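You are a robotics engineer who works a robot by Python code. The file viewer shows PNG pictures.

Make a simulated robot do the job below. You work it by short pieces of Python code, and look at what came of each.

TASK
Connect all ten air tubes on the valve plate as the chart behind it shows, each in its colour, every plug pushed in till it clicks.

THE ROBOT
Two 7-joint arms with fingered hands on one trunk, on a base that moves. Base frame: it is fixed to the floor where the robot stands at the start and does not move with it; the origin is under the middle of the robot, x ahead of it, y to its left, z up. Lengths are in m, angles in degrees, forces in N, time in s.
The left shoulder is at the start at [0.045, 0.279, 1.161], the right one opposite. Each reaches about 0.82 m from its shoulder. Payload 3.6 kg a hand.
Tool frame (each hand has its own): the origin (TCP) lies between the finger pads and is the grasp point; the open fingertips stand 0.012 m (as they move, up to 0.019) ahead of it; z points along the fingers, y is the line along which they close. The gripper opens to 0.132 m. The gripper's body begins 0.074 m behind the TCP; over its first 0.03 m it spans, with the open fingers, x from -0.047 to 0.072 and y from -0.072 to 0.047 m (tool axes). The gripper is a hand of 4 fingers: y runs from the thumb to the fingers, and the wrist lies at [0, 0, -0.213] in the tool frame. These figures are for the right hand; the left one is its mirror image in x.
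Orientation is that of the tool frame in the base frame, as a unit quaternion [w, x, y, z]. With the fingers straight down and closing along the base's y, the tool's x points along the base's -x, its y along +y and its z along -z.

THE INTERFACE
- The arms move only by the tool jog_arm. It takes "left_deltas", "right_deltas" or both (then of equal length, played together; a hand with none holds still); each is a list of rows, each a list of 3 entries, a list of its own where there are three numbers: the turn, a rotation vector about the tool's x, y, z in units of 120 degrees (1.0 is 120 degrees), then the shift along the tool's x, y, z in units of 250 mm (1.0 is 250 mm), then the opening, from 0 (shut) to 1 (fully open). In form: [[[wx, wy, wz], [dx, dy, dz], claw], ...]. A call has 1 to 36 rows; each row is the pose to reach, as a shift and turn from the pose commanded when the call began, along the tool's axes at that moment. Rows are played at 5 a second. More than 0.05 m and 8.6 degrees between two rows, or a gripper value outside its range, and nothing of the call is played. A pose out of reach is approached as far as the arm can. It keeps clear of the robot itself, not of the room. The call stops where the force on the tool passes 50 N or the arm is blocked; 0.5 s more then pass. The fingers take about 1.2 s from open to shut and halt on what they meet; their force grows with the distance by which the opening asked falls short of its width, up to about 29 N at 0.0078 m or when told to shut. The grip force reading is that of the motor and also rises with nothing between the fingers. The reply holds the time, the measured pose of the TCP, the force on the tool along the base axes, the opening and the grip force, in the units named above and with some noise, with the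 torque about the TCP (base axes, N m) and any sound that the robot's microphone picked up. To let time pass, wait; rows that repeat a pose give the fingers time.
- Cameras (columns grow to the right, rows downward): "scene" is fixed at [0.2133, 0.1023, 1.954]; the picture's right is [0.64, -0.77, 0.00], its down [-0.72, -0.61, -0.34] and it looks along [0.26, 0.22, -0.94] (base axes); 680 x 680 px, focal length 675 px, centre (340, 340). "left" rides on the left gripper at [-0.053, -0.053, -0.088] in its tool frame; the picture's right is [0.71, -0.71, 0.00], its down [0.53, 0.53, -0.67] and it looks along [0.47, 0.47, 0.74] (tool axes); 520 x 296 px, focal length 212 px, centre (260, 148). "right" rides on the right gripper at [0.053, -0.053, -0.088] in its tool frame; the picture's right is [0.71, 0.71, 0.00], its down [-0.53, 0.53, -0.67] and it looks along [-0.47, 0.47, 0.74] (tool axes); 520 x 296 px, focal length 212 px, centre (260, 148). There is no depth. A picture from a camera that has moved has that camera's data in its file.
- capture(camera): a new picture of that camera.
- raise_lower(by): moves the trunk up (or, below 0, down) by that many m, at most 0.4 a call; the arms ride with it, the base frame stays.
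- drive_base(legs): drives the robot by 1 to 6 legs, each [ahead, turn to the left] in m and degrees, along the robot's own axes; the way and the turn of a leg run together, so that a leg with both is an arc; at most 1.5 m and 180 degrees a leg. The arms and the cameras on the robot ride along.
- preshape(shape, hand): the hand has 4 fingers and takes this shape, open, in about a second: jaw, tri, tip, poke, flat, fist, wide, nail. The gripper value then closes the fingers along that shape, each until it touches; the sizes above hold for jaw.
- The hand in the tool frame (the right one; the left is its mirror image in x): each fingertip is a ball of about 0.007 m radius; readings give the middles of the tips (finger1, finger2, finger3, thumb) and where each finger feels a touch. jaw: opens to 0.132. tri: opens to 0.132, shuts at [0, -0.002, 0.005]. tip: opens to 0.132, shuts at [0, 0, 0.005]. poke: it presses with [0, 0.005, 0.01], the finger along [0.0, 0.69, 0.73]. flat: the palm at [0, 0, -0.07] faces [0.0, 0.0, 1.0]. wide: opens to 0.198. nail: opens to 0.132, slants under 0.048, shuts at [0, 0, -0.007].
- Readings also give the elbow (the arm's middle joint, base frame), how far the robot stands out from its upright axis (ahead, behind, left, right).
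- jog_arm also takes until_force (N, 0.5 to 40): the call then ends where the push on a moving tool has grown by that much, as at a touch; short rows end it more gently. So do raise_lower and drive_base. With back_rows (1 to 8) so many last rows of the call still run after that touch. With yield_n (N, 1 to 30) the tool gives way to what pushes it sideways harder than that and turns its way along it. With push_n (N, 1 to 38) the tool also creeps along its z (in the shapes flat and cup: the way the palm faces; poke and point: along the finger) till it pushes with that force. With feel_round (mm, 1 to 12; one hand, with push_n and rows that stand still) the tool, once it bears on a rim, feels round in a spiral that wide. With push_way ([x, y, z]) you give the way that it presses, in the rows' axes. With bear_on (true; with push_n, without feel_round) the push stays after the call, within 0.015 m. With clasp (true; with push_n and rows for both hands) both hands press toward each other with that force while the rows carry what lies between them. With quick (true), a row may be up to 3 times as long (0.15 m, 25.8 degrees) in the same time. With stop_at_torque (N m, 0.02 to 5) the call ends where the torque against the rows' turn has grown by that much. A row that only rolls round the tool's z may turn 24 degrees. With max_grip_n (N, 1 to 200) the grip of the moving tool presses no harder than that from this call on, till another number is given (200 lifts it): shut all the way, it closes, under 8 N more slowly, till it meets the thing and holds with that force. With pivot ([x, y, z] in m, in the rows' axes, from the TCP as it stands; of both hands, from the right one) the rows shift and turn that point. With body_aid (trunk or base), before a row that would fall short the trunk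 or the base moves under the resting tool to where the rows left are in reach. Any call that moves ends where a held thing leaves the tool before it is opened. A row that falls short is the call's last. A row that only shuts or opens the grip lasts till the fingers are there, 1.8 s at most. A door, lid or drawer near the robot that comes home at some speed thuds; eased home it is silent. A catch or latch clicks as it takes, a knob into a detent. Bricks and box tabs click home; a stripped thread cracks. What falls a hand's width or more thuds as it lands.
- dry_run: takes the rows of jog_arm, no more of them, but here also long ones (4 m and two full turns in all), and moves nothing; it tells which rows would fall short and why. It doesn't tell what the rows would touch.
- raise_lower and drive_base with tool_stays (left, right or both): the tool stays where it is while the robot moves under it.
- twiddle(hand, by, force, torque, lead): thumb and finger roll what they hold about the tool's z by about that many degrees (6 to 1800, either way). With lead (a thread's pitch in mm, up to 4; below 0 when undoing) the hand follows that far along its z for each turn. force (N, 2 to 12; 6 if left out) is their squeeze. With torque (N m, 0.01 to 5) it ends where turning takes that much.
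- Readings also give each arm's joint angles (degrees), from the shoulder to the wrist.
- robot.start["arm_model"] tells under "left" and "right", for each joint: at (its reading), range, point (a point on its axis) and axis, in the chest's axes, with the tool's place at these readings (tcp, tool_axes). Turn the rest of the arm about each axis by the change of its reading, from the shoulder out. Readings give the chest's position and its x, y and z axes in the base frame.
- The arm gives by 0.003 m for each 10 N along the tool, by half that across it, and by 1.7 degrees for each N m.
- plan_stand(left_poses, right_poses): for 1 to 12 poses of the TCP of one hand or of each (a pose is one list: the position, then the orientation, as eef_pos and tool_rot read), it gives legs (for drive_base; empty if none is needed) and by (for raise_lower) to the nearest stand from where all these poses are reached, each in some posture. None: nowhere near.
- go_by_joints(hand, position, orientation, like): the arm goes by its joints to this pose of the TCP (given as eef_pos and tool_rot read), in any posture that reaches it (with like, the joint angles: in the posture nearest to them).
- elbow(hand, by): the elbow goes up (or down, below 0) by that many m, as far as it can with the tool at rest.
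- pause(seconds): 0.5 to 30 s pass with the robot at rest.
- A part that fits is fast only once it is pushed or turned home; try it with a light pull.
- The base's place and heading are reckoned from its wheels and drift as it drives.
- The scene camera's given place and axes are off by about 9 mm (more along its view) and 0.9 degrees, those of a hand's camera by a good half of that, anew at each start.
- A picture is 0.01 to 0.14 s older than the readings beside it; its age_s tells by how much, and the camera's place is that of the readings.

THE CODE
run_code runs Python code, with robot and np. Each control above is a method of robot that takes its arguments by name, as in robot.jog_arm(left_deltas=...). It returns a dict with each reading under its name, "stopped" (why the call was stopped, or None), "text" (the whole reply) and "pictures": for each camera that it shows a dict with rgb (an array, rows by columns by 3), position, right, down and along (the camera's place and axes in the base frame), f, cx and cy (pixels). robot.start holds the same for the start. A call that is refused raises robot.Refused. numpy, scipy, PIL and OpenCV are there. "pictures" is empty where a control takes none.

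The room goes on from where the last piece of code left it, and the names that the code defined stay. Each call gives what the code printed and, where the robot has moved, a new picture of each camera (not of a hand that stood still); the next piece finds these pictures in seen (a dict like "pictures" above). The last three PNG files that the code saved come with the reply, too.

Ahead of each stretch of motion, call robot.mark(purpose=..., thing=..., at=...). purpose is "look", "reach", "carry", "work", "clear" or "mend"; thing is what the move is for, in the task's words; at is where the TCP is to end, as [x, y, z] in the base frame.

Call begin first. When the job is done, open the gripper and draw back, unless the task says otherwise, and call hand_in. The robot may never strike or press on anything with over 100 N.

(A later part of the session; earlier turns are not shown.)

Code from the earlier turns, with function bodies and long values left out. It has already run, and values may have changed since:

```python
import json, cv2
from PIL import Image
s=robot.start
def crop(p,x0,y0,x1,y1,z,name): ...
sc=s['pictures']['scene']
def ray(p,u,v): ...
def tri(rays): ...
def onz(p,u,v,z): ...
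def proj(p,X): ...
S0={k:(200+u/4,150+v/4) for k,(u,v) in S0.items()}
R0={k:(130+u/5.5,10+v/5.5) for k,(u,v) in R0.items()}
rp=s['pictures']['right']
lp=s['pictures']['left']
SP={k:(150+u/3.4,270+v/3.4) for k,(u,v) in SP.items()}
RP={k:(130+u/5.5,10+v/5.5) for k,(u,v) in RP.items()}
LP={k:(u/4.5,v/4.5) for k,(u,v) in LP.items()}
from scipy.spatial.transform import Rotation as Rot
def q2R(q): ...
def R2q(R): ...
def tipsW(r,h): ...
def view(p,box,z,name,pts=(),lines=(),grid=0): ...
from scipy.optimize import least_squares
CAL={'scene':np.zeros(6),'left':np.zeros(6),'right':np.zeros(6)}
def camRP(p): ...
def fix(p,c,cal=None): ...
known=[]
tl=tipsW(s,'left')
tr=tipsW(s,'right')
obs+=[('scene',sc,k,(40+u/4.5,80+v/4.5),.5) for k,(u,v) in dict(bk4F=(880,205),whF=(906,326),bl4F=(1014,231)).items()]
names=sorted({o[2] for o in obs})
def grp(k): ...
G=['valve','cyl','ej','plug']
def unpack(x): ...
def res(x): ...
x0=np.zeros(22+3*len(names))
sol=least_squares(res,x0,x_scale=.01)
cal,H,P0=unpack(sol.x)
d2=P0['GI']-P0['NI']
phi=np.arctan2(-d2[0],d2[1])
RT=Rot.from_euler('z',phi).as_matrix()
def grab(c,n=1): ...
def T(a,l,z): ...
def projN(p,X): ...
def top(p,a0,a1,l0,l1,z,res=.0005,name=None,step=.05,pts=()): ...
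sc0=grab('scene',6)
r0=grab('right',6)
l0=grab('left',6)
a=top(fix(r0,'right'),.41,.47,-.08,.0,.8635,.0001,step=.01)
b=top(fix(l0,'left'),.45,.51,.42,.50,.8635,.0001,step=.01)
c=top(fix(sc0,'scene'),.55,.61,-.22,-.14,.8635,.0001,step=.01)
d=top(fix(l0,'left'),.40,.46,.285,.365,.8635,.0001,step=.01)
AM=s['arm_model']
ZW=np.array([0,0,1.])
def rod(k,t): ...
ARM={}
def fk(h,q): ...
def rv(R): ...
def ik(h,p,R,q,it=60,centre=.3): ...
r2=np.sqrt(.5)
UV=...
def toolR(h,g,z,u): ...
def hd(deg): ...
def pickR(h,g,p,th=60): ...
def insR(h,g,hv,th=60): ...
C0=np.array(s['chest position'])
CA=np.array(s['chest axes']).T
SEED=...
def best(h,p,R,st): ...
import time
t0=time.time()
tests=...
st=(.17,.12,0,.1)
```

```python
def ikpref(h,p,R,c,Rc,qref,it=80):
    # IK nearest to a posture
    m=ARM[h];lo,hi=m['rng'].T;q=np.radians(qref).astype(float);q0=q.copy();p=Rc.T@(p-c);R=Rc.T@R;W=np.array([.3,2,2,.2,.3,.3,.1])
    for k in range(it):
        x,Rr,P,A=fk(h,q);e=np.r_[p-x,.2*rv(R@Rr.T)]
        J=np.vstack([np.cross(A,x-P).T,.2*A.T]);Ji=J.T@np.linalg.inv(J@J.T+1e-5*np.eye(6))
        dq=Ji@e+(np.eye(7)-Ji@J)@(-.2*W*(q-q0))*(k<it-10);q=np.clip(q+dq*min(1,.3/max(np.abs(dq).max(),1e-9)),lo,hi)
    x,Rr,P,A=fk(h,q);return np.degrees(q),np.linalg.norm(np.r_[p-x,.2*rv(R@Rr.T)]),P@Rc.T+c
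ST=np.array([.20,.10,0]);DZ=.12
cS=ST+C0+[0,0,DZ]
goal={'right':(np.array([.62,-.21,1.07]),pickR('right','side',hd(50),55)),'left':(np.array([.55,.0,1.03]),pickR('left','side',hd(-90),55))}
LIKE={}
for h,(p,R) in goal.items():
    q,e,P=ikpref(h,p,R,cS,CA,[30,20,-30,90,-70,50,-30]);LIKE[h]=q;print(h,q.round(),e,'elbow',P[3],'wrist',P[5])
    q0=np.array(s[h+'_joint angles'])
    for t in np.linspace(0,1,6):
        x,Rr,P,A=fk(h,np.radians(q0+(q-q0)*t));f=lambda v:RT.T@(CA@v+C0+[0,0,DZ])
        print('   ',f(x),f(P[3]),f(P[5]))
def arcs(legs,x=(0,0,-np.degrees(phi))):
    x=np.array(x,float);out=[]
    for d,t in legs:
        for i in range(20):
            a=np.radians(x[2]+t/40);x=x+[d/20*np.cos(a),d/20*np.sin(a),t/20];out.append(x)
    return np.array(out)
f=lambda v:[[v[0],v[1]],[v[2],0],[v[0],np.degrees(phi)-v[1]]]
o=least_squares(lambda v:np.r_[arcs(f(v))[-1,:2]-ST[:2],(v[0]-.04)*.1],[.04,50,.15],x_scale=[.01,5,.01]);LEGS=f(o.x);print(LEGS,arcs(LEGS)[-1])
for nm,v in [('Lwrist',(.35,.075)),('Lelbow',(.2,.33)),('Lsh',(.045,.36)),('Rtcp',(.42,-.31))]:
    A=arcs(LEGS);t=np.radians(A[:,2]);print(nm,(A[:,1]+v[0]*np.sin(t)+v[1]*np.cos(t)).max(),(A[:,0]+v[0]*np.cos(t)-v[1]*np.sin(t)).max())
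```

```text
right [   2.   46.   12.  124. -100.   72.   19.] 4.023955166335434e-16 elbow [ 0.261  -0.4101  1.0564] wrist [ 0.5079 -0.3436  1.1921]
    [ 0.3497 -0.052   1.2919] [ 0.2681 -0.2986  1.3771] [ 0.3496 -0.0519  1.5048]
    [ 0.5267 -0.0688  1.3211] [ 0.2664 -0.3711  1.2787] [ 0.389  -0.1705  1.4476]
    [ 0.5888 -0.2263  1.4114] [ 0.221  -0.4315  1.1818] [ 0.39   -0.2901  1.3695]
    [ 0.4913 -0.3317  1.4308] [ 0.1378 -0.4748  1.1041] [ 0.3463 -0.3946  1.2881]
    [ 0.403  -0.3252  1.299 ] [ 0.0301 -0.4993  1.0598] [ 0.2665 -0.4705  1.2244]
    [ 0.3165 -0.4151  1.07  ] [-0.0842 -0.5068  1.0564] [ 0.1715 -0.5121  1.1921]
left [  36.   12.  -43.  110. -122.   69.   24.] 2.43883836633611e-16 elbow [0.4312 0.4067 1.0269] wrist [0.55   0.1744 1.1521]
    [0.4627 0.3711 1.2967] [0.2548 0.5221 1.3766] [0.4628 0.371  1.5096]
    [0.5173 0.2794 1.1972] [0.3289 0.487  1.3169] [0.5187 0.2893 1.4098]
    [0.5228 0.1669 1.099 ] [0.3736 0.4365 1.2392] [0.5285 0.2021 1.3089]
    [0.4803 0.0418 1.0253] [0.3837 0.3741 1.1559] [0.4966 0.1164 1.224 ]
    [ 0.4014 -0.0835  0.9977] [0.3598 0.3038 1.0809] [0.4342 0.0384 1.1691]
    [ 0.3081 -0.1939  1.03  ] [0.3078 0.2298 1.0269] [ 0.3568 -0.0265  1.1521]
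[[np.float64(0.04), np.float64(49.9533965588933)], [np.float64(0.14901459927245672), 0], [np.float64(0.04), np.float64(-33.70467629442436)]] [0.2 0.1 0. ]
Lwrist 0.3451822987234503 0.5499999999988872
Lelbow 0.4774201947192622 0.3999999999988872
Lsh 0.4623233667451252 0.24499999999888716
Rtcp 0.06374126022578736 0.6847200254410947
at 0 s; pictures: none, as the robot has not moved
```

```python
LOG=[];state={'r':s}
def upd(r,tag=''):
    state['r']=r;LOG.append((tag,r));return r
def brief(r,hs=('left','right')):
    print('t',r['time_s'],'stopped',r['stopped'])
    for h in hs:
        print(h,'tcp',RT.T@np.array(r[h+'_eef_pos']),'F',RT.T@np.array(r[h+'_wrist_force']),'w',r[h+'_width'],'g',r[h+'_gripper_force'],'q',r[h+'_joint angles'],'elb',(RT.T@np.array(r[h+'_elbow'])).round(3))
robot.mark(purpose='reach',thing='red tube',at=list(T(.55,0,1.03)))
r=upd(robot.raise_lower(by=DZ));print(r['text'])
for h in('right','left'):
    p,R=goal[h]
    r=upd(robot.go_by_joints(hand=h,position=[float(v) for v in p-ST],orientation=R2q(R),like=[float(v) for v in LIKE[h]]));brief(r)
    if r['stopped']:break
print(r['text'])
```

```text
time_s: 2.1
left_eef_pos: [0.3423, 0.4854, 1.2934]
left_tool_rot: [-0.001, -0.001, 1.0, 0.0]
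left_wrist_force: [0.9, 0.1, -1.1]
left_torque: [0.02, -0.01, -0.01]
left_width: 0.1321
left_gripper_force: 0.0
left_shape: jaw
left_fingertips: [[-0.0729, 0.0005, 0.0045], [-0.0001, 0.072, 0.0048], [0.0732, -0.0004, 0.0055], [-0.0002, -0.0732, 0.0055]]
left_joint angles: [70.7, 100.6, -39.0, 100.3, -68.0, 115.2, -64.3]
left_elbow: [0.0983, 0.5729, 1.3766]
right_eef_pos: [0.3515, 0.0473, 1.288]
right_tool_rot: [-0.001, 0.0, 1.0, 0.0]
right_wrist_force: [0.7, 0.6, 0.0]
right_torque: [0.04, -0.01, 0.04]
right_width: 0.1317
right_gripper_force: 0.0
right_shape: jaw
right_fingertips: [[0.0721, -0.0001, 0.0048], [-0.0001, 0.0724, 0.0046], [-0.0722, -0.0001, 0.0041], [-0.0002, -0.0734, 0.0047]]
right_joint angles: [105.0, 14.7, -47.8, 80.9, 100.5, -115.2, 3.1]
right_elbow: [0.334, -0.2124, 1.3768]
trunk travel left (down, up): [-0.545, 0.131]
robot x, y, heading: [0.0003, -0.0021, 0.1]
stands out: [0.432, 0.25, 0.64, 0.347]
chest position: [0.0023, 0.0004, 1.2676]
chest axes: [[1.0, 0.0, -0.0055], [0.0, 1.0, -0.0002], [0.0055, 0.0002, 1.0]]
t 7.8 stopped None
left tcp [0.4634 0.371  1.2947] F [ 1.5998  1.2003 -0.9   ] w 0.1321 g 0.0 q [70.6, 100.7, -38.9, 100.3, -68.0, 115.1, -64.4] elb [0.253 0.525 1.378]
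right tcp [ 0.3164 -0.415   1.0687] F [ 0.288  -0.0839 -1.2   ] w 0.1318 g 0.0 q [0.4, 59.3, 3.0, 123.1, -94.1, 57.4, 20.4] elb [-0.107 -0.545  1.11 ]
t 11.8 stopped None
left tcp [ 0.3081 -0.1946  1.0292] F [-0.2238 -0.768  -0.4   ] w 0.1321 g 0.1 q [39.3, 15.9, -46.9, 109.1, -118.5, 63.6, 26.2] elb [0.323 0.241 1.044]
right tcp [ 0.3173 -0.4166  1.0691] F [ 0.2041 -0.372  -0.4   ] w 0.1318 g 0.0 q [0.5, 59.4, 3.1, 123.2, -94.0, 57.5, 20.7] elb [-0.104 -0.542  1.108]
time_s: 11.8
left_eef_pos: [0.3502, -0.1006, 1.0292]
left_tool_rot: [-0.177, -0.338, 0.82, -0.427]
left_wrist_force: [0.0, -0.8, -0.4]
left_torque: [-0.02, -0.02, 0.0]
left_width: 0.1321
left_gripper_force: 0.1
left_shape: jaw
left_fingertips: [[-0.0729, 0.0005, 0.0045], [-0.0001, 0.072, 0.0048], [0.0732, -0.0004, 0.0055], [-0.0002, -0.0732, 0.0055]]
left_joint angles: [39.3, 15.9, -46.9, 109.1, -118.5, 63.6, 26.2]
left_elbow: [0.2429, 0.3216, 1.0436]
right_eef_pos: [0.4212, -0.3112, 1.0691]
right_tool_rot: [-0.461, 0.654, -0.6, -0.02]
right_wrist_force: [0.3, -0.3, -0.4]
right_torque: [-0.01, -0.01, 0.02]
right_width: 0.1318
right_gripper_force: 0.0
right_shape: jaw
right_fingertips: [[0.0721, -0.0001, 0.0048], [-0.0001, 0.0724, 0.0046], [-0.0722, -0.0001, 0.0041], [-0.0002, -0.0734, 0.0047]]
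right_joint angles: [0.5, 59.4, 3.1, 123.2, -94.0, 57.5, 20.7]
right_elbow: [0.0523, -0.5496, 1.1085]
trunk travel left (down, up): [-0.545, 0.131]
robot x, y, heading: [0.0003, -0.0021, 0.1]
stands out: [0.493, 0.25, 0.388, 0.629]
chest position: [0.0011, 0.0, 1.2681]
chest axes: [[1.0, 0.0, -0.0052], [0.0, 1.0, 0.0], [0.0052, 0.0, 1.0]]
at 12 s; pictures: scene, right, left
```

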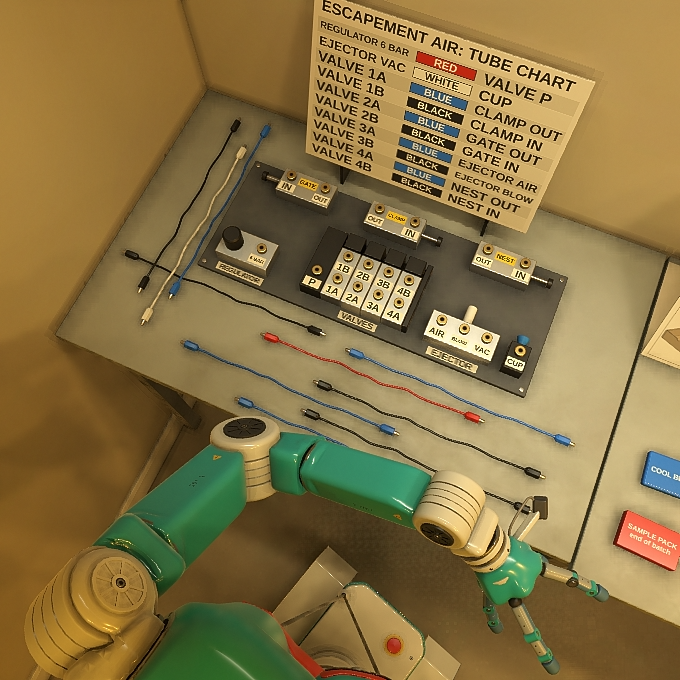

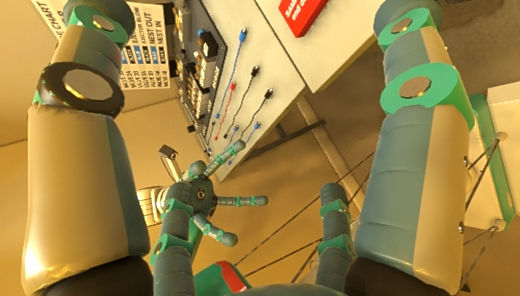

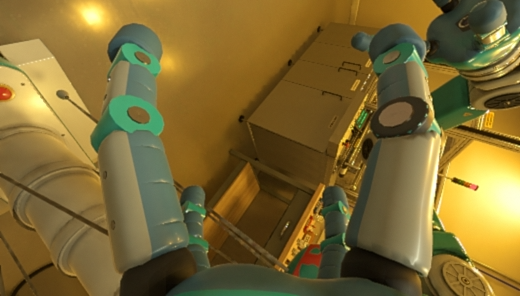

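```python
sc1=grab('scene',8);r1=grab('right',4);l1=grab('left',4);st1=state['r']
top(fix(sc1,'scene'),.38,1.0,-.25,.72,.8635,.0006,'a.png')
robot.mark(purpose='reach',thing='red tube',at=list(T(.55,0,1.03)))
r=upd(robot.drive_base(legs=[[float(a),float(b)] for a,b in LEGS]));brief(r);print(r['robot x, y, heading'],r['chest position'],r['chest axes'])
```

```text
t 17.5 stopped None
left tcp [0.5528 0.0059 1.0299] F [ 0.068 -0.124  0.4  ] w 0.1321 g 0.1 q [39.3, 15.9, -46.9, 109.1, -118.4, 63.6, 26.3] elb [0.439 0.425 1.046]
right tcp [ 0.6266 -0.2022  1.0681] F [ 0.1081 -0.344   1.1   ] w 0.1318 g 0.1 q [0.4, 59.4, 3.1, 123.2, -94.0, 57.4, 20.5] elb [ 0.259 -0.452  1.112]
[0.1653, 0.1512, 17.2] [0.165, 0.1526, 1.2667] [[0.9551, 0.2963, -0.0058], [-0.2963, 0.9551, 0.0], [0.0055, 0.0017, 1.0]]
at 18 s; pictures: scene, right, left, a.png
```

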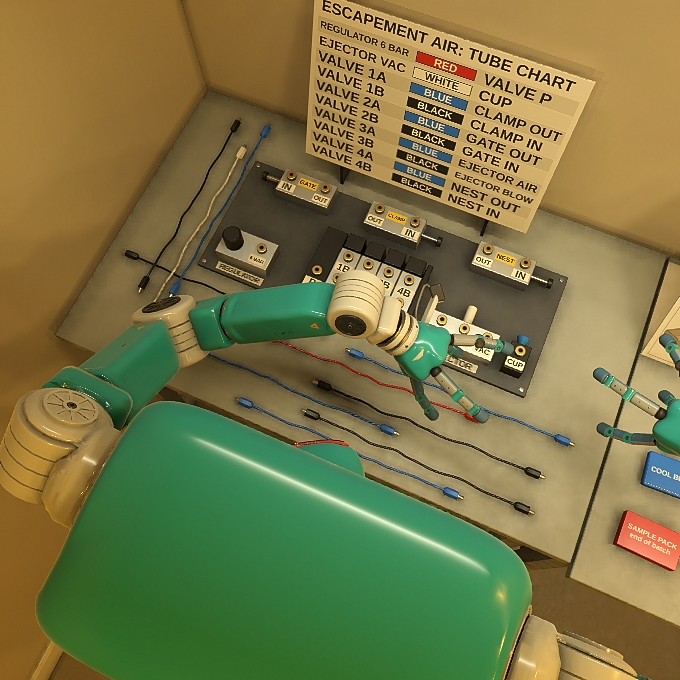

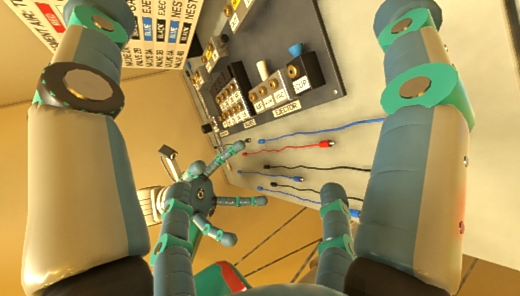

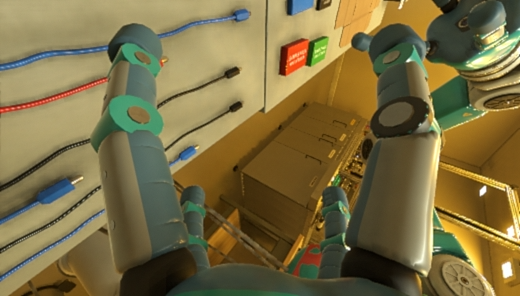

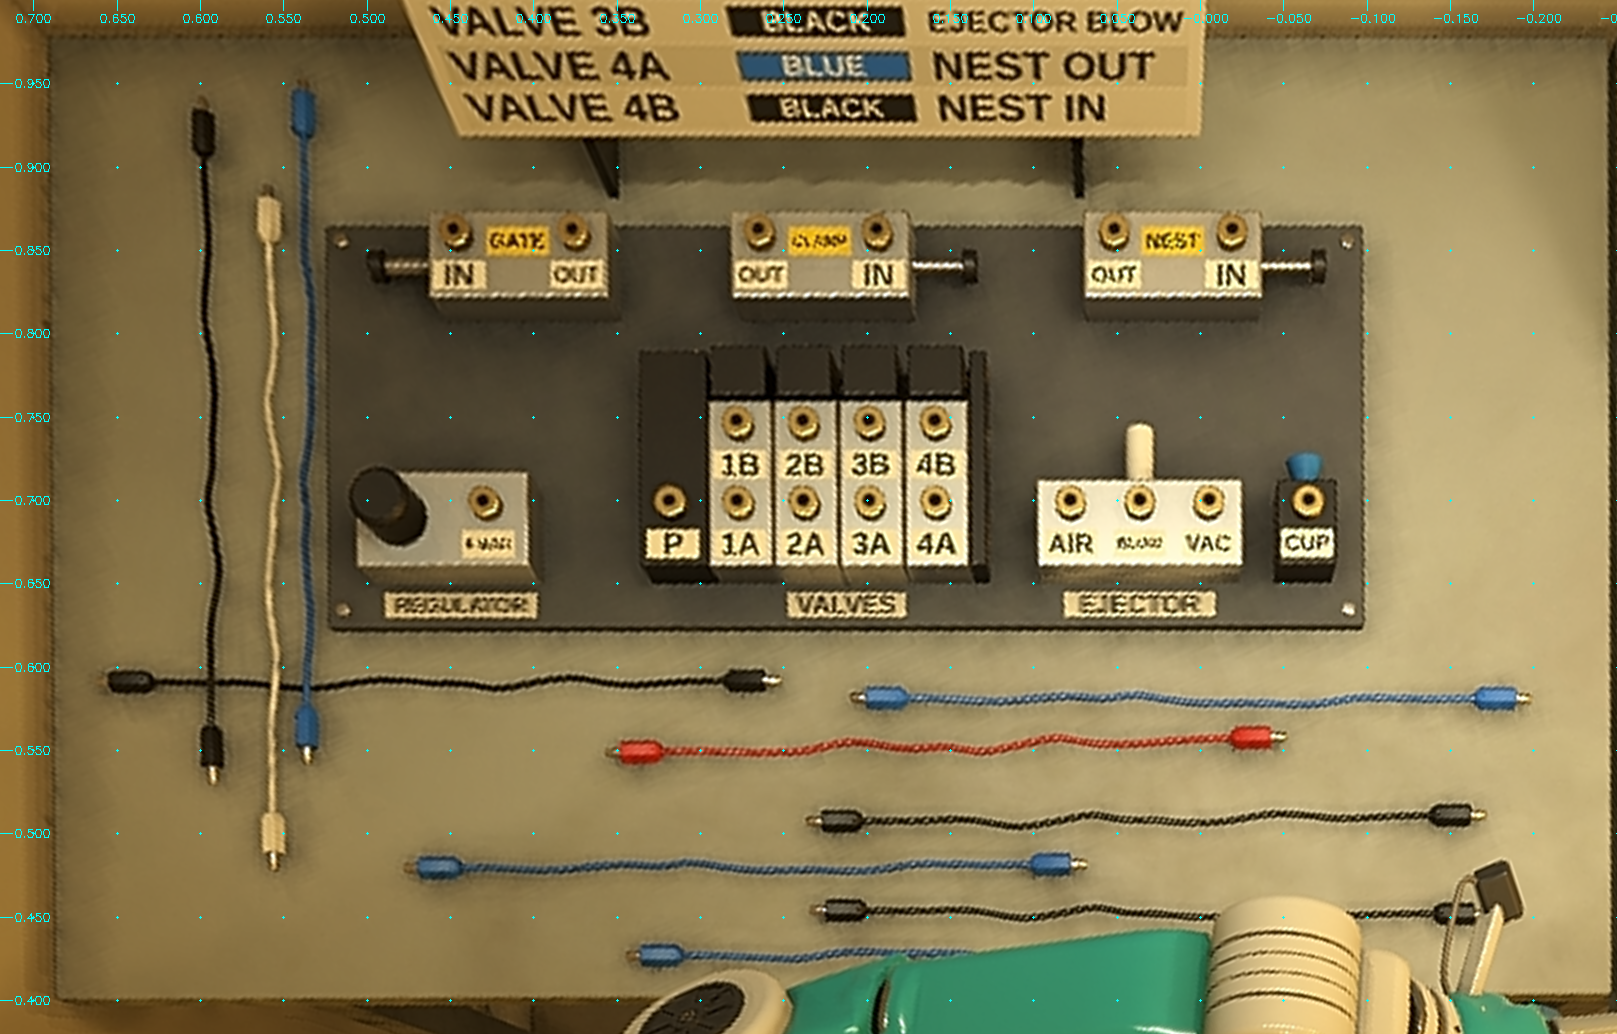

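```python
sc2=grab('scene',6);r2p=grab('right',6);l2p=grab('left',6);st2=upd(robot.capture(camera='scene')) if False else state['r']
def pp(p,P,keys=None):
    out=[]
    for k,X in P.items():
        if keys and k not in keys:continue
        uv,z=projN(p,np.array(X))
        if z>0:out.append((uv[0],uv[1],k))
    return out
TP={**{'l%d'%i:t for i,t in enumerate(tipsW(st2,'left'))},**{'r%d'%i:t for i,t in enumerate(tipsW(st2,'right'))}}
view(fix(r2p,'right'),(170,0,400,260),6,'a.png',pp(fix(r2p,'right'),{**P0,**TP}))
view(fix(l2p,'left'),(0,0,400,230),4,'b.png',pp(fix(l2p,'left'),{**P0,**TP}))
view(fix(sc2,'scene'),(400,310,680,460),5.5,'c.png',pp(fix(sc2,'scene'),{**P0,**TP}))
print(robot.capture(camera='left')['text'])
```

```text
taken
at 18 s; pictures: a.png, b.png, c.png
```

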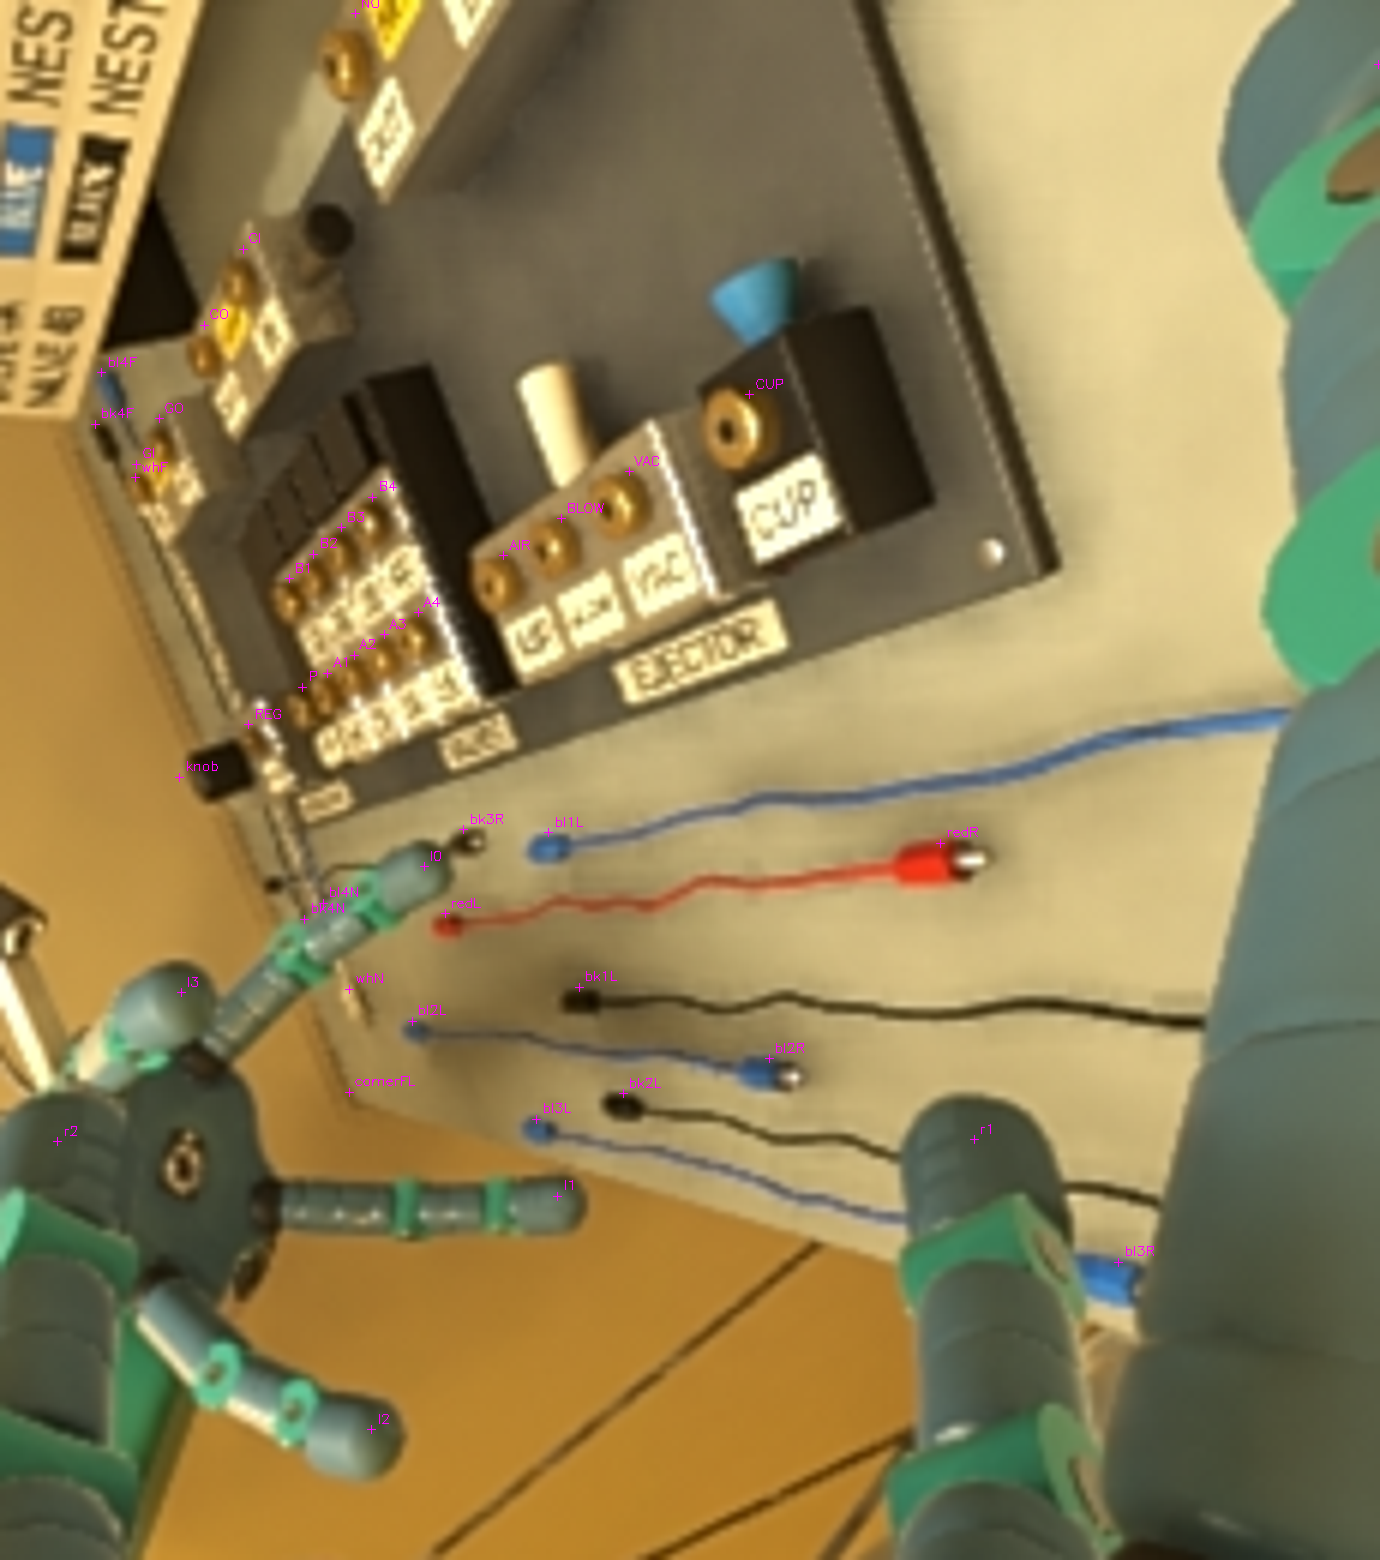

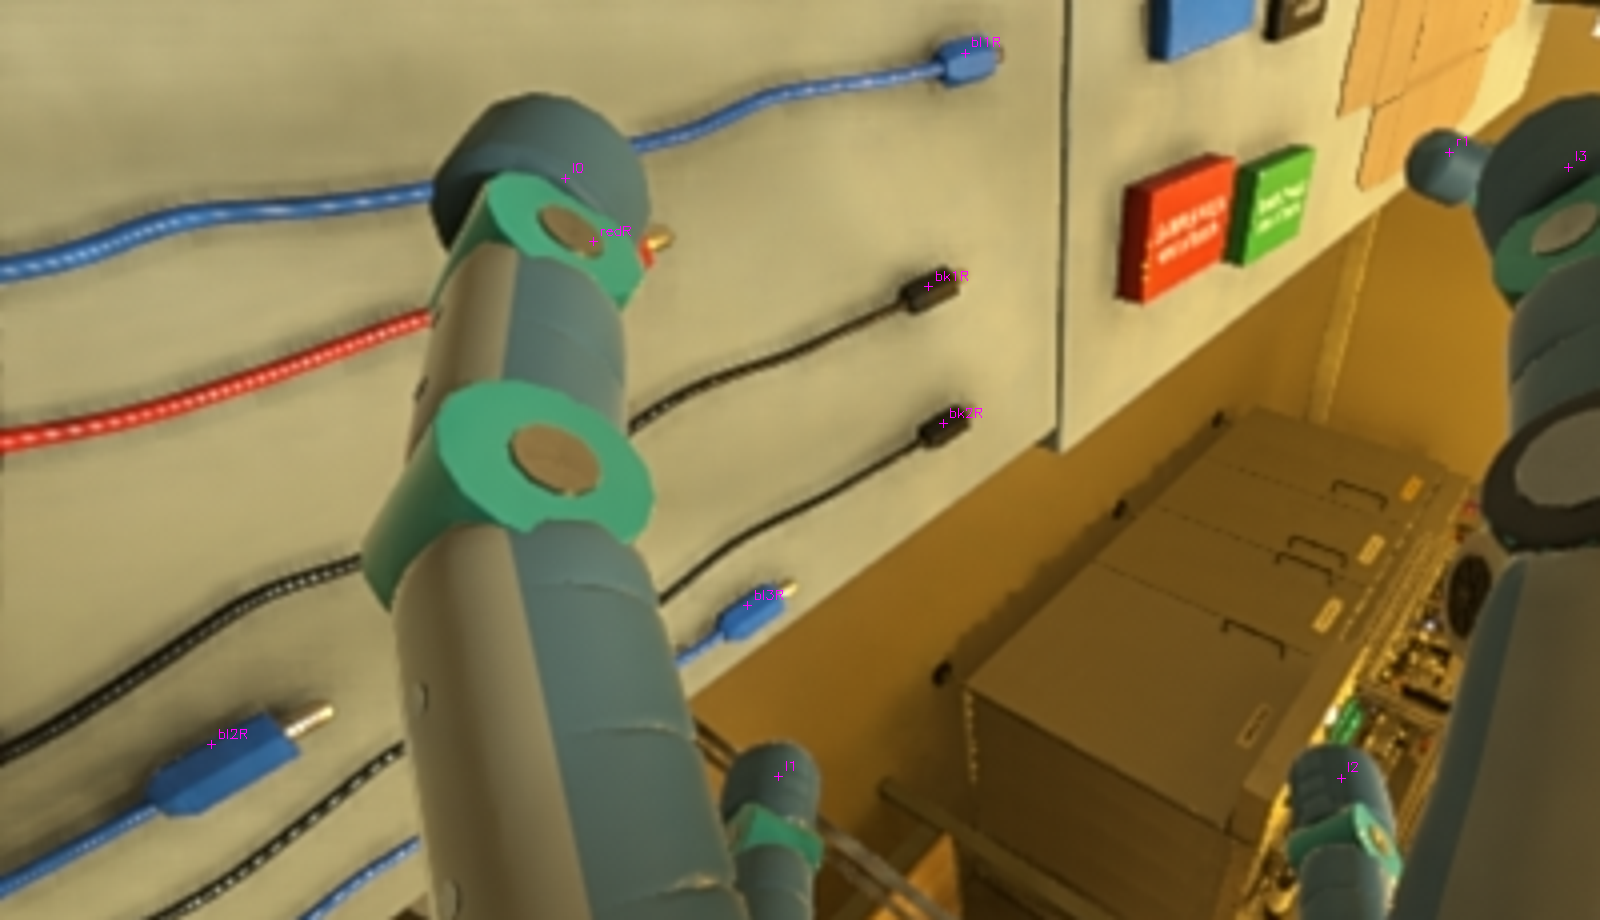

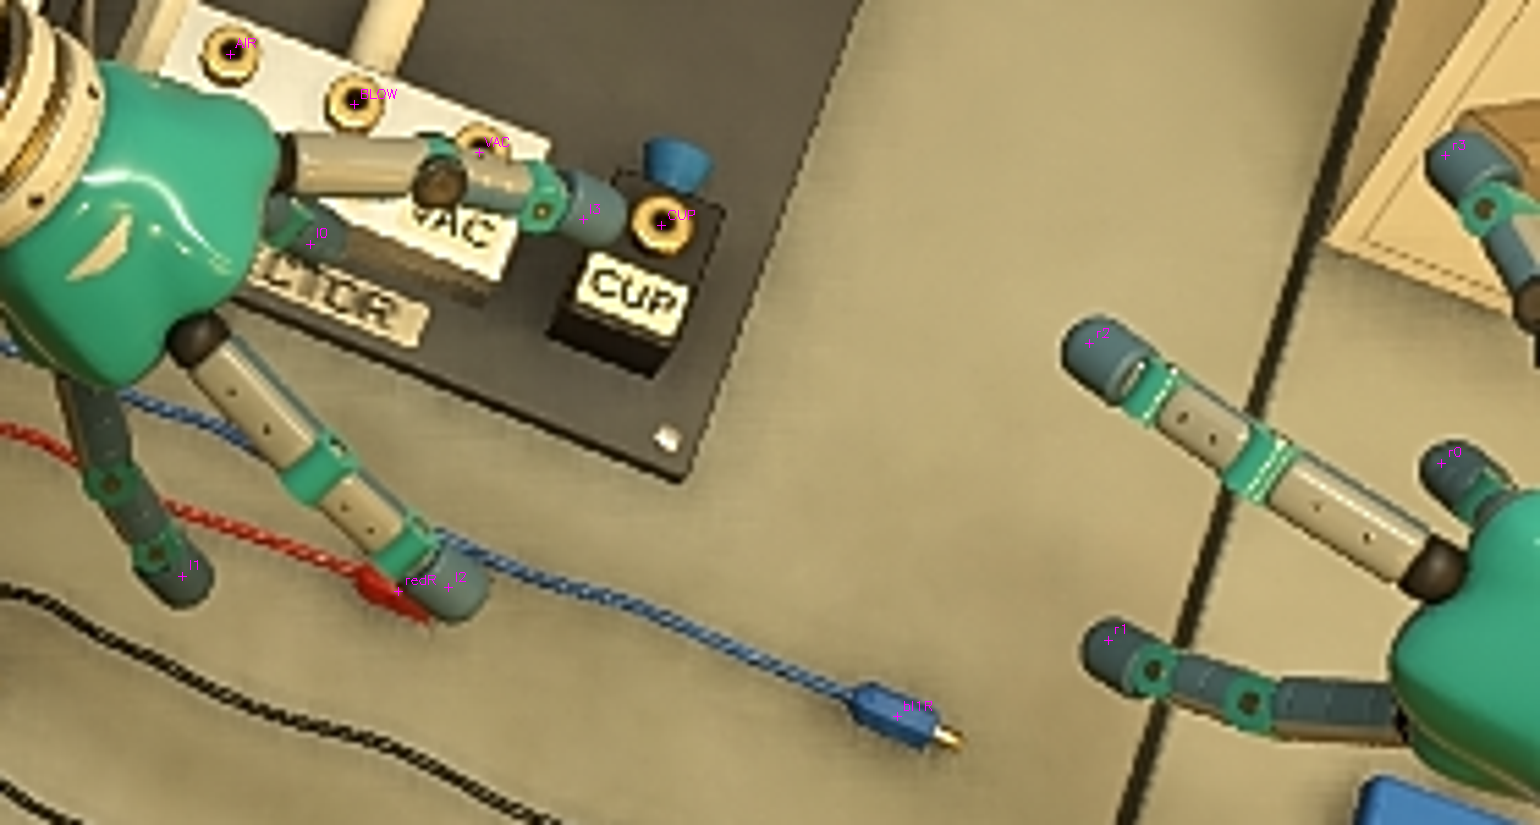

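```python
SOCK=list(S0.keys())
def patch(p,X,half,res):
    n=int(round(half/res));g=np.arange(n,-n-1,-1)*res;AA,LL=np.meshgrid(g,g,indexing='ij')
    W=np.array(X)+np.stack([AA,LL,0*AA],-1)@RT.T;uv,d=projN(p,W);uv[d<=0]=-99
    return cv2.remap(np.asarray(p['rgb'],np.float32),(uv[...,0]-.5).astype(np.float32),(uv[...,1]-.5).astype(np.float32),cv2.INTER_CUBIC),W
def findhole(p,X,rad=.004):
    res=.0002;im,W=patch(p,X,.016,res);g=im[...,0]*.6+im[...,1]*.4;n=g.shape[0]//2
    yy,xx=np.mgrid[-32:33,-32:33];rr=np.hypot(xx,yy)*res
    k=((rr>.0040)&(rr<.0062))*1.;k/=k.sum();k2=(rr<.0030)*1.;k-=k2/k2.sum()
    sc_=cv2.GaussianBlur(cv2.filter2D(np.sqrt(g.clip(1,None)),-1,k),(0,0),1.5);yy,xx=np.mgrid[:g.shape[0],:g.shape[1]]
    sc_[np.hypot(yy-n,xx-n)*res>rad]=-1e9;i,j=np.unravel_index(sc_.argmax(),g.shape)
    v=im.clip(0,255).astype(np.uint8).copy();cv2.drawMarker(v,(n,n),(255,0,255),cv2.MARKER_CROSS,7,1);cv2.circle(v,(int(j),int(i)),16,(0,255,255),1)
    return proj(p,W[i,j]),sc_[i,j],v,RT.T@(W[i,j]-X)
def sheet(ims,name,nc=8,z=1):
    h=max(i.shape[0] for i in ims);w=max(i.shape[1] for i in ims);nc=min(nc,len(ims));nr=-(-len(ims)//nc);S=np.zeros((nr*h,nc*w,3),np.uint8)
    for i,m in enumerate(ims):S[i//nc*h:i//nc*h+m.shape[0],i%nc*w:i%nc*w+m.shape[1]]=m
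    if z!=1:S=cv2.resize(S,None,fx=z,fy=z,interpolation=cv2.INTER_CUBIC)
    Image.fromarray(S).save(name)
def lab(v,t):cv2.putText(v,t,(2,12),0,.45,(255,255,255),1);return v
PICS=[];OBS=[]
def addpic(c,p,ep=1):PICS.append((c,{k:v for k,v in p.items() if k!='rgb'},ep));return len(PICS)-1
iS=addpic('scene',sc);iR0=addpic('right',rp,0);iL0=addpic('left',lp,0);iR2=addpic('right',r2p);iL2=addpic('left',l2p)
I0={'scene':iS,'right':iR0,'left':iL0}
for c,p,X,uv,sg in known:OBS.append((I0[c],(np.array(X),0),np.array(uv),sg))
for c,p,k,uv,sg in obs:
    if c=='scene' and k in SOCK:continue
    OBS.append((I0[c],k,np.array(uv),sg))
ims=[]
for k in SOCK:
    uv,q,v,d=findhole(fix(sc1,'scene'),P0[k]);OBS.append((iS,k,uv,.2));ims.append(lab(v,k))
sheet(ims,'a.png',10)
def addman(i,org,z,D,sg=.5):
    for k,(u,v) in D.items():OBS.append((i,(TP[k],1) if k in TP else k,np.array(org)+np.array([u,v])/z,(1.2 if k in TP else sg)))
addman(iR2,(170,0),6,dict(CUP=(727,429),VAC=(612,503),BLOW=(550,547),AIR=(490,583),NO=(338,66),CI=(234,285),CO=(203,356),B4=(368,522),B3=(338,553),B2=(312,579),B1=(287,602),A4=(412,641),A3=(380,662),A2=(351,680),A1=(324,696),P=(301,709),REG=(252,742),bl1L=(548,848),redL=(447,925),bk1L=(581,1001),bl2L=(415,1031),bk2L=(623,1106),bl3L=(539,1131),redR=(935,864),bl2R=(765,1075),l0=(422,872),l1=(558,1205),l2=(362,1440),l3=(172,1005)))
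addman(iL2,(0,0),4,dict(bl1R=(968,60),bk1R=(931,290),bk2R=(944,428),bl3R=(752,615),bl2R=(226,763),r1=(1443,166)),.7)
addman(iS,(400,310),5.5,dict(l1=(183,578),l2=(453,587),l3=(595,213),r1=(1112,650),r2=(1097,351),r3=(1461,165),r0=(1450,470)))
F1=fix(sc1,'scene')
for k,(u,v) in dict(bk1R=(1451,815),bk2R=(1455,912),bk3L=(130,682),bk4N=(211,745),whN=(273,832),bl4N=(307,726)).items():OBS.append((iS,k,proj(F1,T(1-v*.0006,.72-u*.0006,.8635)),.5))
PT={k:v.copy() for k,v in P0.items()};PT['bk3L']=T(.591,.642,.8635);HG=dict(H);EP=np.zeros(3);DP={}
from scipy.sparse import lil_matrix
def grp(k):
    if k in('A1','A2','A3','A4','B1','B2','B3','B4','P','REG','CUP','AIR','BLOW','VAC'):return 'valve'
    if k in('GI','GO','CO','CI','NO','NI'):return 'cyl'
    if k=='cornerFL':return 'plug~'
    if k[:2] in('bk','bl','wh','re'):return 'plug'
    return None
def BA(verbose=True):
    global EP
    nm=sorted({o[1] for o in OBS if isinstance(o[1],str)});Gs=['valve','cyl','plug'];cs=list(CAL);n0=24;n1=n0+3*len(nm)
    x0=np.r_[np.concatenate([CAL[c] for c in cs]),[HG[g] for g in Gs],EP,np.concatenate([PT[k] for k in nm]),np.concatenate([DP.get(i,np.zeros(6)) for i in range(len(PICS))])]
    base=[camRP(p) for c,p,e in PICS];pi=np.array([o[0] for o in OBS]);UVo=np.array([o[2] for o in OBS]);SG=np.array([o[3] for o in OBS])
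    idx=np.array([nm.index(o[1]) if isinstance(o[1],str) else -1 for o in OBS]);KX=np.array([np.zeros(3) if isinstance(o[1],str) else o[1][0] for o in OBS]);KE=np.array([1 if isinstance(o[1],str) else o[1][1] for o in OBS])
    ff=np.array([PICS[i][1]['f'] for i in pi]);cc=np.array([[PICS[i][1]['cx'],PICS[i][1]['cy']] for i in pi])
    B_R=np.array([b[0] for b in base]);B_o=np.array([b[1] for b in base]);ci=np.array([cs.index(c) for c,p,e in PICS]);e0=np.array([e==0 and c!='scene' for c,p,e in PICS])
    gi=[(j,grp(k)) for j,k in enumerate(nm) if grp(k)];gj=np.array([j for j,g in gi]);gg=np.array([Gs.index(g.strip('~')) for j,g in gi]);go=np.array([-.006 if g[-1]=='~' else 0 for j,g in gi]);gs=np.array([.002 if g[-1]=='~' else .0003 if g!='plug' else .0005 for j,g in gi])
    pri=np.concatenate([(1 if c=='scene' else .6)*np.array([.011,.011,.018,.018,.018,.018]) for c in cs])
    def f(x):
        C=x[:18].reshape(3,6)[ci]+x[n1:].reshape(-1,6);R=B_R@Rot.from_rotvec(C[:,3:]).as_matrix();o=B_o+np.einsum('nij,nj->ni',B_R,C[:,:3])
        Re=rod(ZW,x[23]);te=np.array([x[21],x[22],0]);R[e0]=Re@R[e0];o[e0]=o[e0]@Re.T+te
        P=x[n0:n1].reshape(-1,3);X=np.where((idx>=0)[:,None],P[idx],np.where((KE==0)[:,None],KX@Re.T+te,KX))
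        Y=np.einsum('nji,nj->ni',R[pi],X-o[pi]);e=(cc+ff[:,None]*Y[:,:2]/Y[:,2:]-UVo)/SG[:,None]
        return np.r_[e.ravel(),(P[gj,2]-x[18:21][gg]-go)/gs,x[:18]/pri,x[21:24]/[.02,.02,.03],(x[n1:].reshape(-1,6)/[.0003,.0003,.0003,.001,.001,.001]).ravel()]
    so=least_squares(f,x0,x_scale=.003,loss='soft_l1',f_scale=2.,max_nfev=30);x=so.x
    for i,c in enumerate(cs):CAL[c]=x[6*i:6*i+6].copy()
    for g,v in zip(Gs,x[18:21]):HG[g]=v
    EP=x[21:24].copy()
    for j,k in enumerate(nm):PT[k]=x[n0+3*j:n0+3*j+3].copy()
    for i in range(len(PICS)):DP[i]=x[n1+6*i:n1+6*i+6].copy()
    e=so.fun[:2*len(OBS)].reshape(-1,2);cov=np.linalg.inv(so.jac.T@so.jac);sd=np.sqrt(np.diag(cov))
    if verbose:
        print('cost',round(so.cost,1),'n',len(OBS),'H',{g:(round(HG[g],4),round(sd[18+i],4)) for i,g in enumerate(Gs)},'EP',EP)
        for i,c in enumerate(cs):print(c,CAL[c],'sd',sd[6*i:6*i+6])
        for o,v in zip(OBS,e):
            if np.abs(v).max()>2.5:print('  res',o[0],o[1] if isinstance(o[1],str) else 'tip',v*o[3])
    return {k:sd[n0+3*j:n0+3*j+3] for j,k in enumerate(nm)}
sd=BA()
for k in SOCK+['redR','redL','bl2R']:print(k,RT.T@PT[k],sd[k])
```

```text
cost 42.6 n 132 H {'valve': (np.float64(0.9061), np.float64(0.001)), 'cyl': (np.float64(0.9054), np.float64(0.0014)), 'plug': (np.float64(0.8664), np.float64(0.0009))} EP [ 0.0008 -0.0055  0.0136]
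scene [ 0.0033 -0.0039 -0.0024  0.0014 -0.027  -0.0111] sd [0.0033 0.0033 0.0023 0.003  0.0033 0.0029]
left [-0.0022  0.0017 -0.0023  0.0167 -0.0019 -0.0025] sd [0.0013 0.0011 0.0009 0.0041 0.0048 0.0034]
right [ 0.0019  0.0008  0.0089 -0.0005  0.0029 -0.0041] sd [0.0009 0.0009 0.0009 0.0023 0.0019 0.0028]
  res 1 tip [-12.8713  20.4069]
GI [0.8285 0.4346 0.9053] [0.0017 0.0021 0.0014]
GO [0.8294 0.3665 0.9054] [0.0016 0.0019 0.0014]
CO [0.8313 0.2597 0.9053] [0.0014 0.0016 0.0014]
CI [0.8321 0.1918 0.9054] [0.0012 0.0015 0.0014]
NO [0.8341 0.0553 0.9054] [0.0011 0.0012 0.0014]
NI [ 0.8354 -0.0126  0.9054] [0.0011 0.0012 0.0014]
REG [0.673  0.4159 0.906 ] [0.0015 0.0017 0.001 ]
P [0.6747 0.3091 0.9061] [0.0013 0.0014 0.001 ]
B1 [0.721  0.271  0.9061] [0.0012 0.0014 0.001 ]
B2 [0.7215 0.2329 0.906 ] [0.0011 0.0013 0.001 ]
B3 [0.7223 0.1949 0.906 ] [0.001  0.0012 0.001 ]
B4 [0.7228 0.157  0.906 ] [0.001  0.0011 0.001 ]
A1 [0.6752 0.2701 0.9061] [0.0012 0.0013 0.001 ]
A2 [0.6757 0.2321 0.906 ] [0.0011 0.0012 0.001 ]
A3 [0.6763 0.1943 0.906 ] [0.001  0.0012 0.001 ]
A4 [0.6769 0.1563 0.9061] [0.0009 0.0011 0.001 ]
AIR [0.6782 0.0788 0.9061] [0.0008 0.0009 0.001 ]
BLOW [0.6788 0.0387 0.906 ] [0.0008 0.0009 0.001 ]
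VAC [ 0.6795 -0.0013  0.906 ] [0.0007 0.0008 0.001 ]
CUP [ 0.6803 -0.0583  0.9063] [0.0007 0.0008 0.001 ]
redR [ 0.5545 -0.0303  0.8662] [0.0008 0.0008 0.001 ]
redL [0.5413 0.3351 0.8665] [0.0014 0.0015 0.001 ]
bl2R [0.4776 0.0884 0.8664] [0.0009 0.0009 0.0009]
at 18 s; pictures: a.png
```

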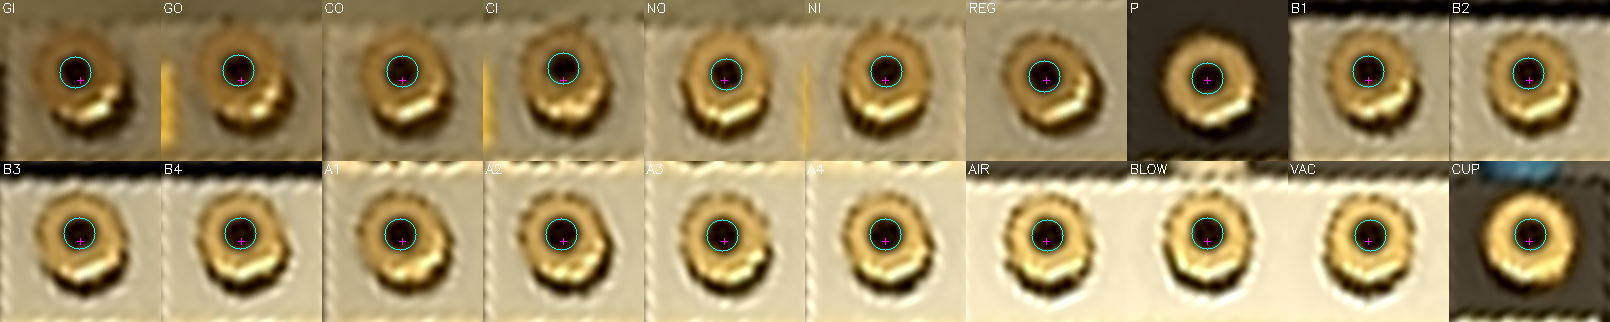

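```python
d=(PT['GI']-PT['NI'])+(PT['REG']-PT['CUP']);phi=np.arctan2(-d[0],d[1]);RT=Rot.from_euler('z',phi).as_matrix();print(np.degrees(phi))
def hd(deg): return RT@np.array([np.cos(np.radians(deg)),np.sin(np.radians(deg)),0])
def tb(X): return RT.T@np.array(X)
def pose(h,r=None):
    r=r or state['r'];return np.array(r[h+'_eef_pos']),q2R(r[h+'_tool_rot'])
WMAX=.132;CLAW={'left':1.,'right':1.}
def path(h,wps,v=.04,w=8.,vend=.012,blend=.04,start=None,nmin=1):
    # wps: (p,R,width or None); rounded corners, eased ends
    p0,R0=start or pose(h);W=[(p0,R0,CLAW[h]*WMAX)]
    for p,R,wd in wps:W.append((np.array(p),W[-1][1] if R is None else R,W[-1][2] if wd is None else wd))
    Ps=[];Rs=[];Ws=[]
    for A,B in zip(W[:-1],W[1:]):
        dv=rv(A[1].T@B[1]);n=max(2,int(max(np.linalg.norm(B[0]-A[0])/.002,np.degrees(np.linalg.norm(dv))/.4)))
        for t in np.arange(n)/n:Ps.append(A[0]+(B[0]-A[0])*t);Rs.append(A[1]@Rot.from_rotvec(dv*t).as_matrix());Ws.append(A[2]+(B[2]-A[2])*t)
    Ps.append(W[-1][0]);Rs.append(W[-1][1]);Ws.append(W[-1][2]);Ps=np.array(Ps);Rs=np.array(Rs);N=len(Ps);kb=int(blend/.002/2)
    P2=Ps.copy();R2=Rs.copy()
    for i in range(N):
        k=min(kb,i,N-1-i)
        if k:P2[i]=Ps[i-k:i+k+1].mean(0);U,_,Vt=np.linalg.svd(Rs[i-k:i+k+1].mean(0));R2[i]=U@Vt
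    ds=np.array([max(np.linalg.norm(P2[i+1]-P2[i]),np.degrees(np.linalg.norm(rv(R2[i].T@R2[i+1])))*v/w) for i in range(N-1)])+1e-9;S=np.r_[0,np.cumsum(ds)]
    sm=(S[1:]+S[:-1])/2;vv=np.minimum(v,np.minimum(np.sqrt(.018**2+2*.012*sm),np.sqrt(vend**2*.5+2*.007*(S[-1]-sm))));Tm=np.r_[0,np.cumsum(ds/vv)];n=max(nmin,int(np.ceil(Tm[-1])))
    out=[]
    for t in np.linspace(0,Tm[-1],n+1)[1:]:
        x=np.interp(t,Tm,np.arange(N));i=min(int(x),N-2);f=x-i
        out.append((P2[i]+(P2[i+1]-P2[i])*f,R2[i]@Rot.from_rotvec(rv(R2[i].T@R2[i+1])*f).as_matrix(),Ws[i]+(Ws[i+1]-Ws[i])*f))
    return out
def rows(h,seq,start=None):
    p0,R0=start or pose(h)
    return [[[float(x) for x in np.degrees(rv(R0.T@R))/120],[float(x) for x in R0.T@(p-p0)/.25],float(np.clip(wd/WMAX,0,1))] for p,R,wd in seq]
def play(seqs,tag='',starts={},**kw):
    n=max(len(q) for q in seqs.values());seqs={h:list(q)+[q[-1]]*(n-len(q)) for h,q in seqs.items()};st={h:starts.get(h) or pose(h) for h in seqs}
    k=-(-n//36);m=-(-n//k)
    for a in range(0,n,m):
        r=upd(robot.jog_arm(**{h+'_deltas':rows(h,q[a:a+m],st[h]) for h,q in seqs.items()},**kw),tag)
        for h,q in seqs.items():CLAW[h]=float(np.clip(q[a:a+m][-1][2]/WMAX,0,1));st[h]=q[a:a+m][-1][:2]
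        if r['stopped']:break
    for line in r['text'].split('\n'):
        if line.split(':')[0] not in s and not line.startswith(('left_','right_')) or 'touch' in line or 'mean' in line:print('  >',line)
    return r
def dry(seqs):
    k={h:q[:] if len(q)<=36 else [q[int(round(i))] for i in np.linspace(0,len(q)-1,36)] for h,q in seqs.items()}
    print(robot.dry_run(**{h+'_deltas':rows(h,q) for h,q in k.items()})['text'])
TH=60;LAT=.0135
def pinchT(h,g,lat=LAT): return -lat*UV[h,g]+np.array([0,0,.005])
Rk=pickR('left','side',hd(-90),TH)
pk=PT['redR']+hd(-90)*(-.002)-Rk@pinchT('left','side',.018)
q=path('left',[(pk+[0,0,.035],Rk,.038)]);print(len(q));dry({'left':q})
a=[robot.capture(camera='left') for i in range(3)];print(a[0].keys(),[x['pictures']['left']['position'] for x in a])
robot.mark(purpose='reach',thing='red tube plug',at=[float(x) for x in pk])
r=play({'left':q});brief(r,['left']);print(r['left_fingertips'],tb(pk))
```

```text
17.130492741869297
6
every row is in reach
left fingertips at the last pose, as now bent (base frame): [[0.583, 0.159, 0.872], [0.485, 0.128, 0.872], [0.5, 0.079, 0.961], [0.598, 0.109, 0.961]]
dict_keys(['stopped', 'text', 'taken', 'pictures']) [array([0.5806, 0.2515, 1.0794]), array([0.5806, 0.2515, 1.0794]), array([0.5806, 0.2515, 1.0794])]
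  > left joints allow a turn about the tool's z of: [270.0, -110.0]
t 19.2 stopped None
left tcp [ 0.554  -0.041   0.9183] F [-0.8751 -0.4628  0.1   ] w 0.0477 g 3.7 q [31.7, 9.8, -53.6, 89.7, -115.4, 46.2, 5.9] elb [0.405 0.392 1.012]
[[-0.0288, -0.0004, 0.0056], [0.0005, 0.0281, 0.0053], [0.0284, 0.0002, 0.0058], [-0.0002, -0.0352, 0.0057]] [ 0.554  -0.0415  0.8843]
at 19 s; pictures: scene, left
```

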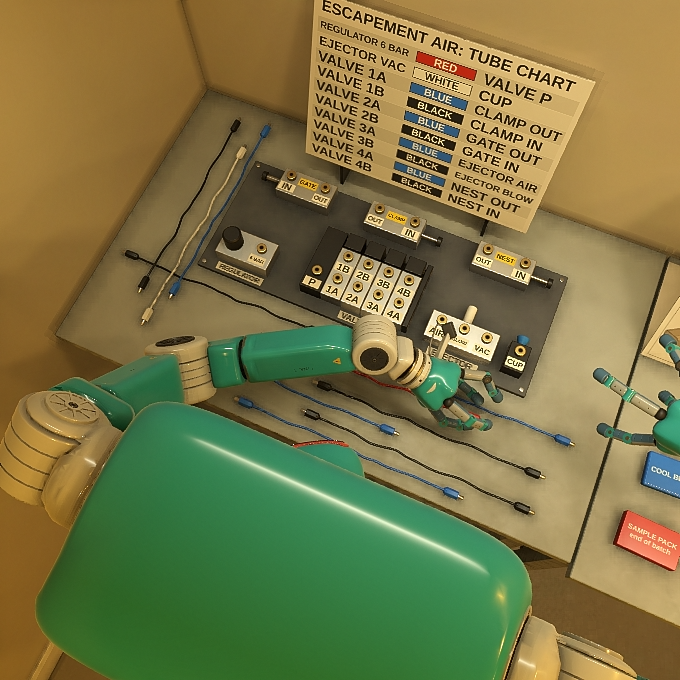

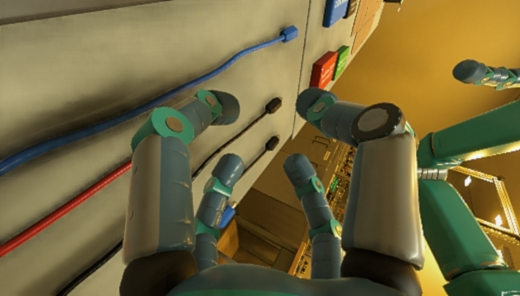

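```python
l3=grab('left',4);r3=grab('right',6);sc3=grab('scene',6)
pL,RL=pose('left')
TP={'l%d'%i:pL+RL@np.array(t) for i,t in enumerate([[-.026,0,.0055],[0,.026,.0055],[.026,0,.0055],[0,-.026,.0055]])}
view(fix(l3,'left'),(100,60,440,296),4.5,'a.png',pp(fix(l3,'left'),{**PT,**TP}))
view(fix(r3,'right'),(220,100,370,220),9,'b.png',pp(fix(r3,'right'),{**PT,**TP}))
view(fix(sc3,'scene'),(400,330,530,450),9,'c.png',pp(fix(sc3,'scene'),{**PT,**TP}))
```

```text
at 19 s; pictures: a.png, b.png, c.png
```

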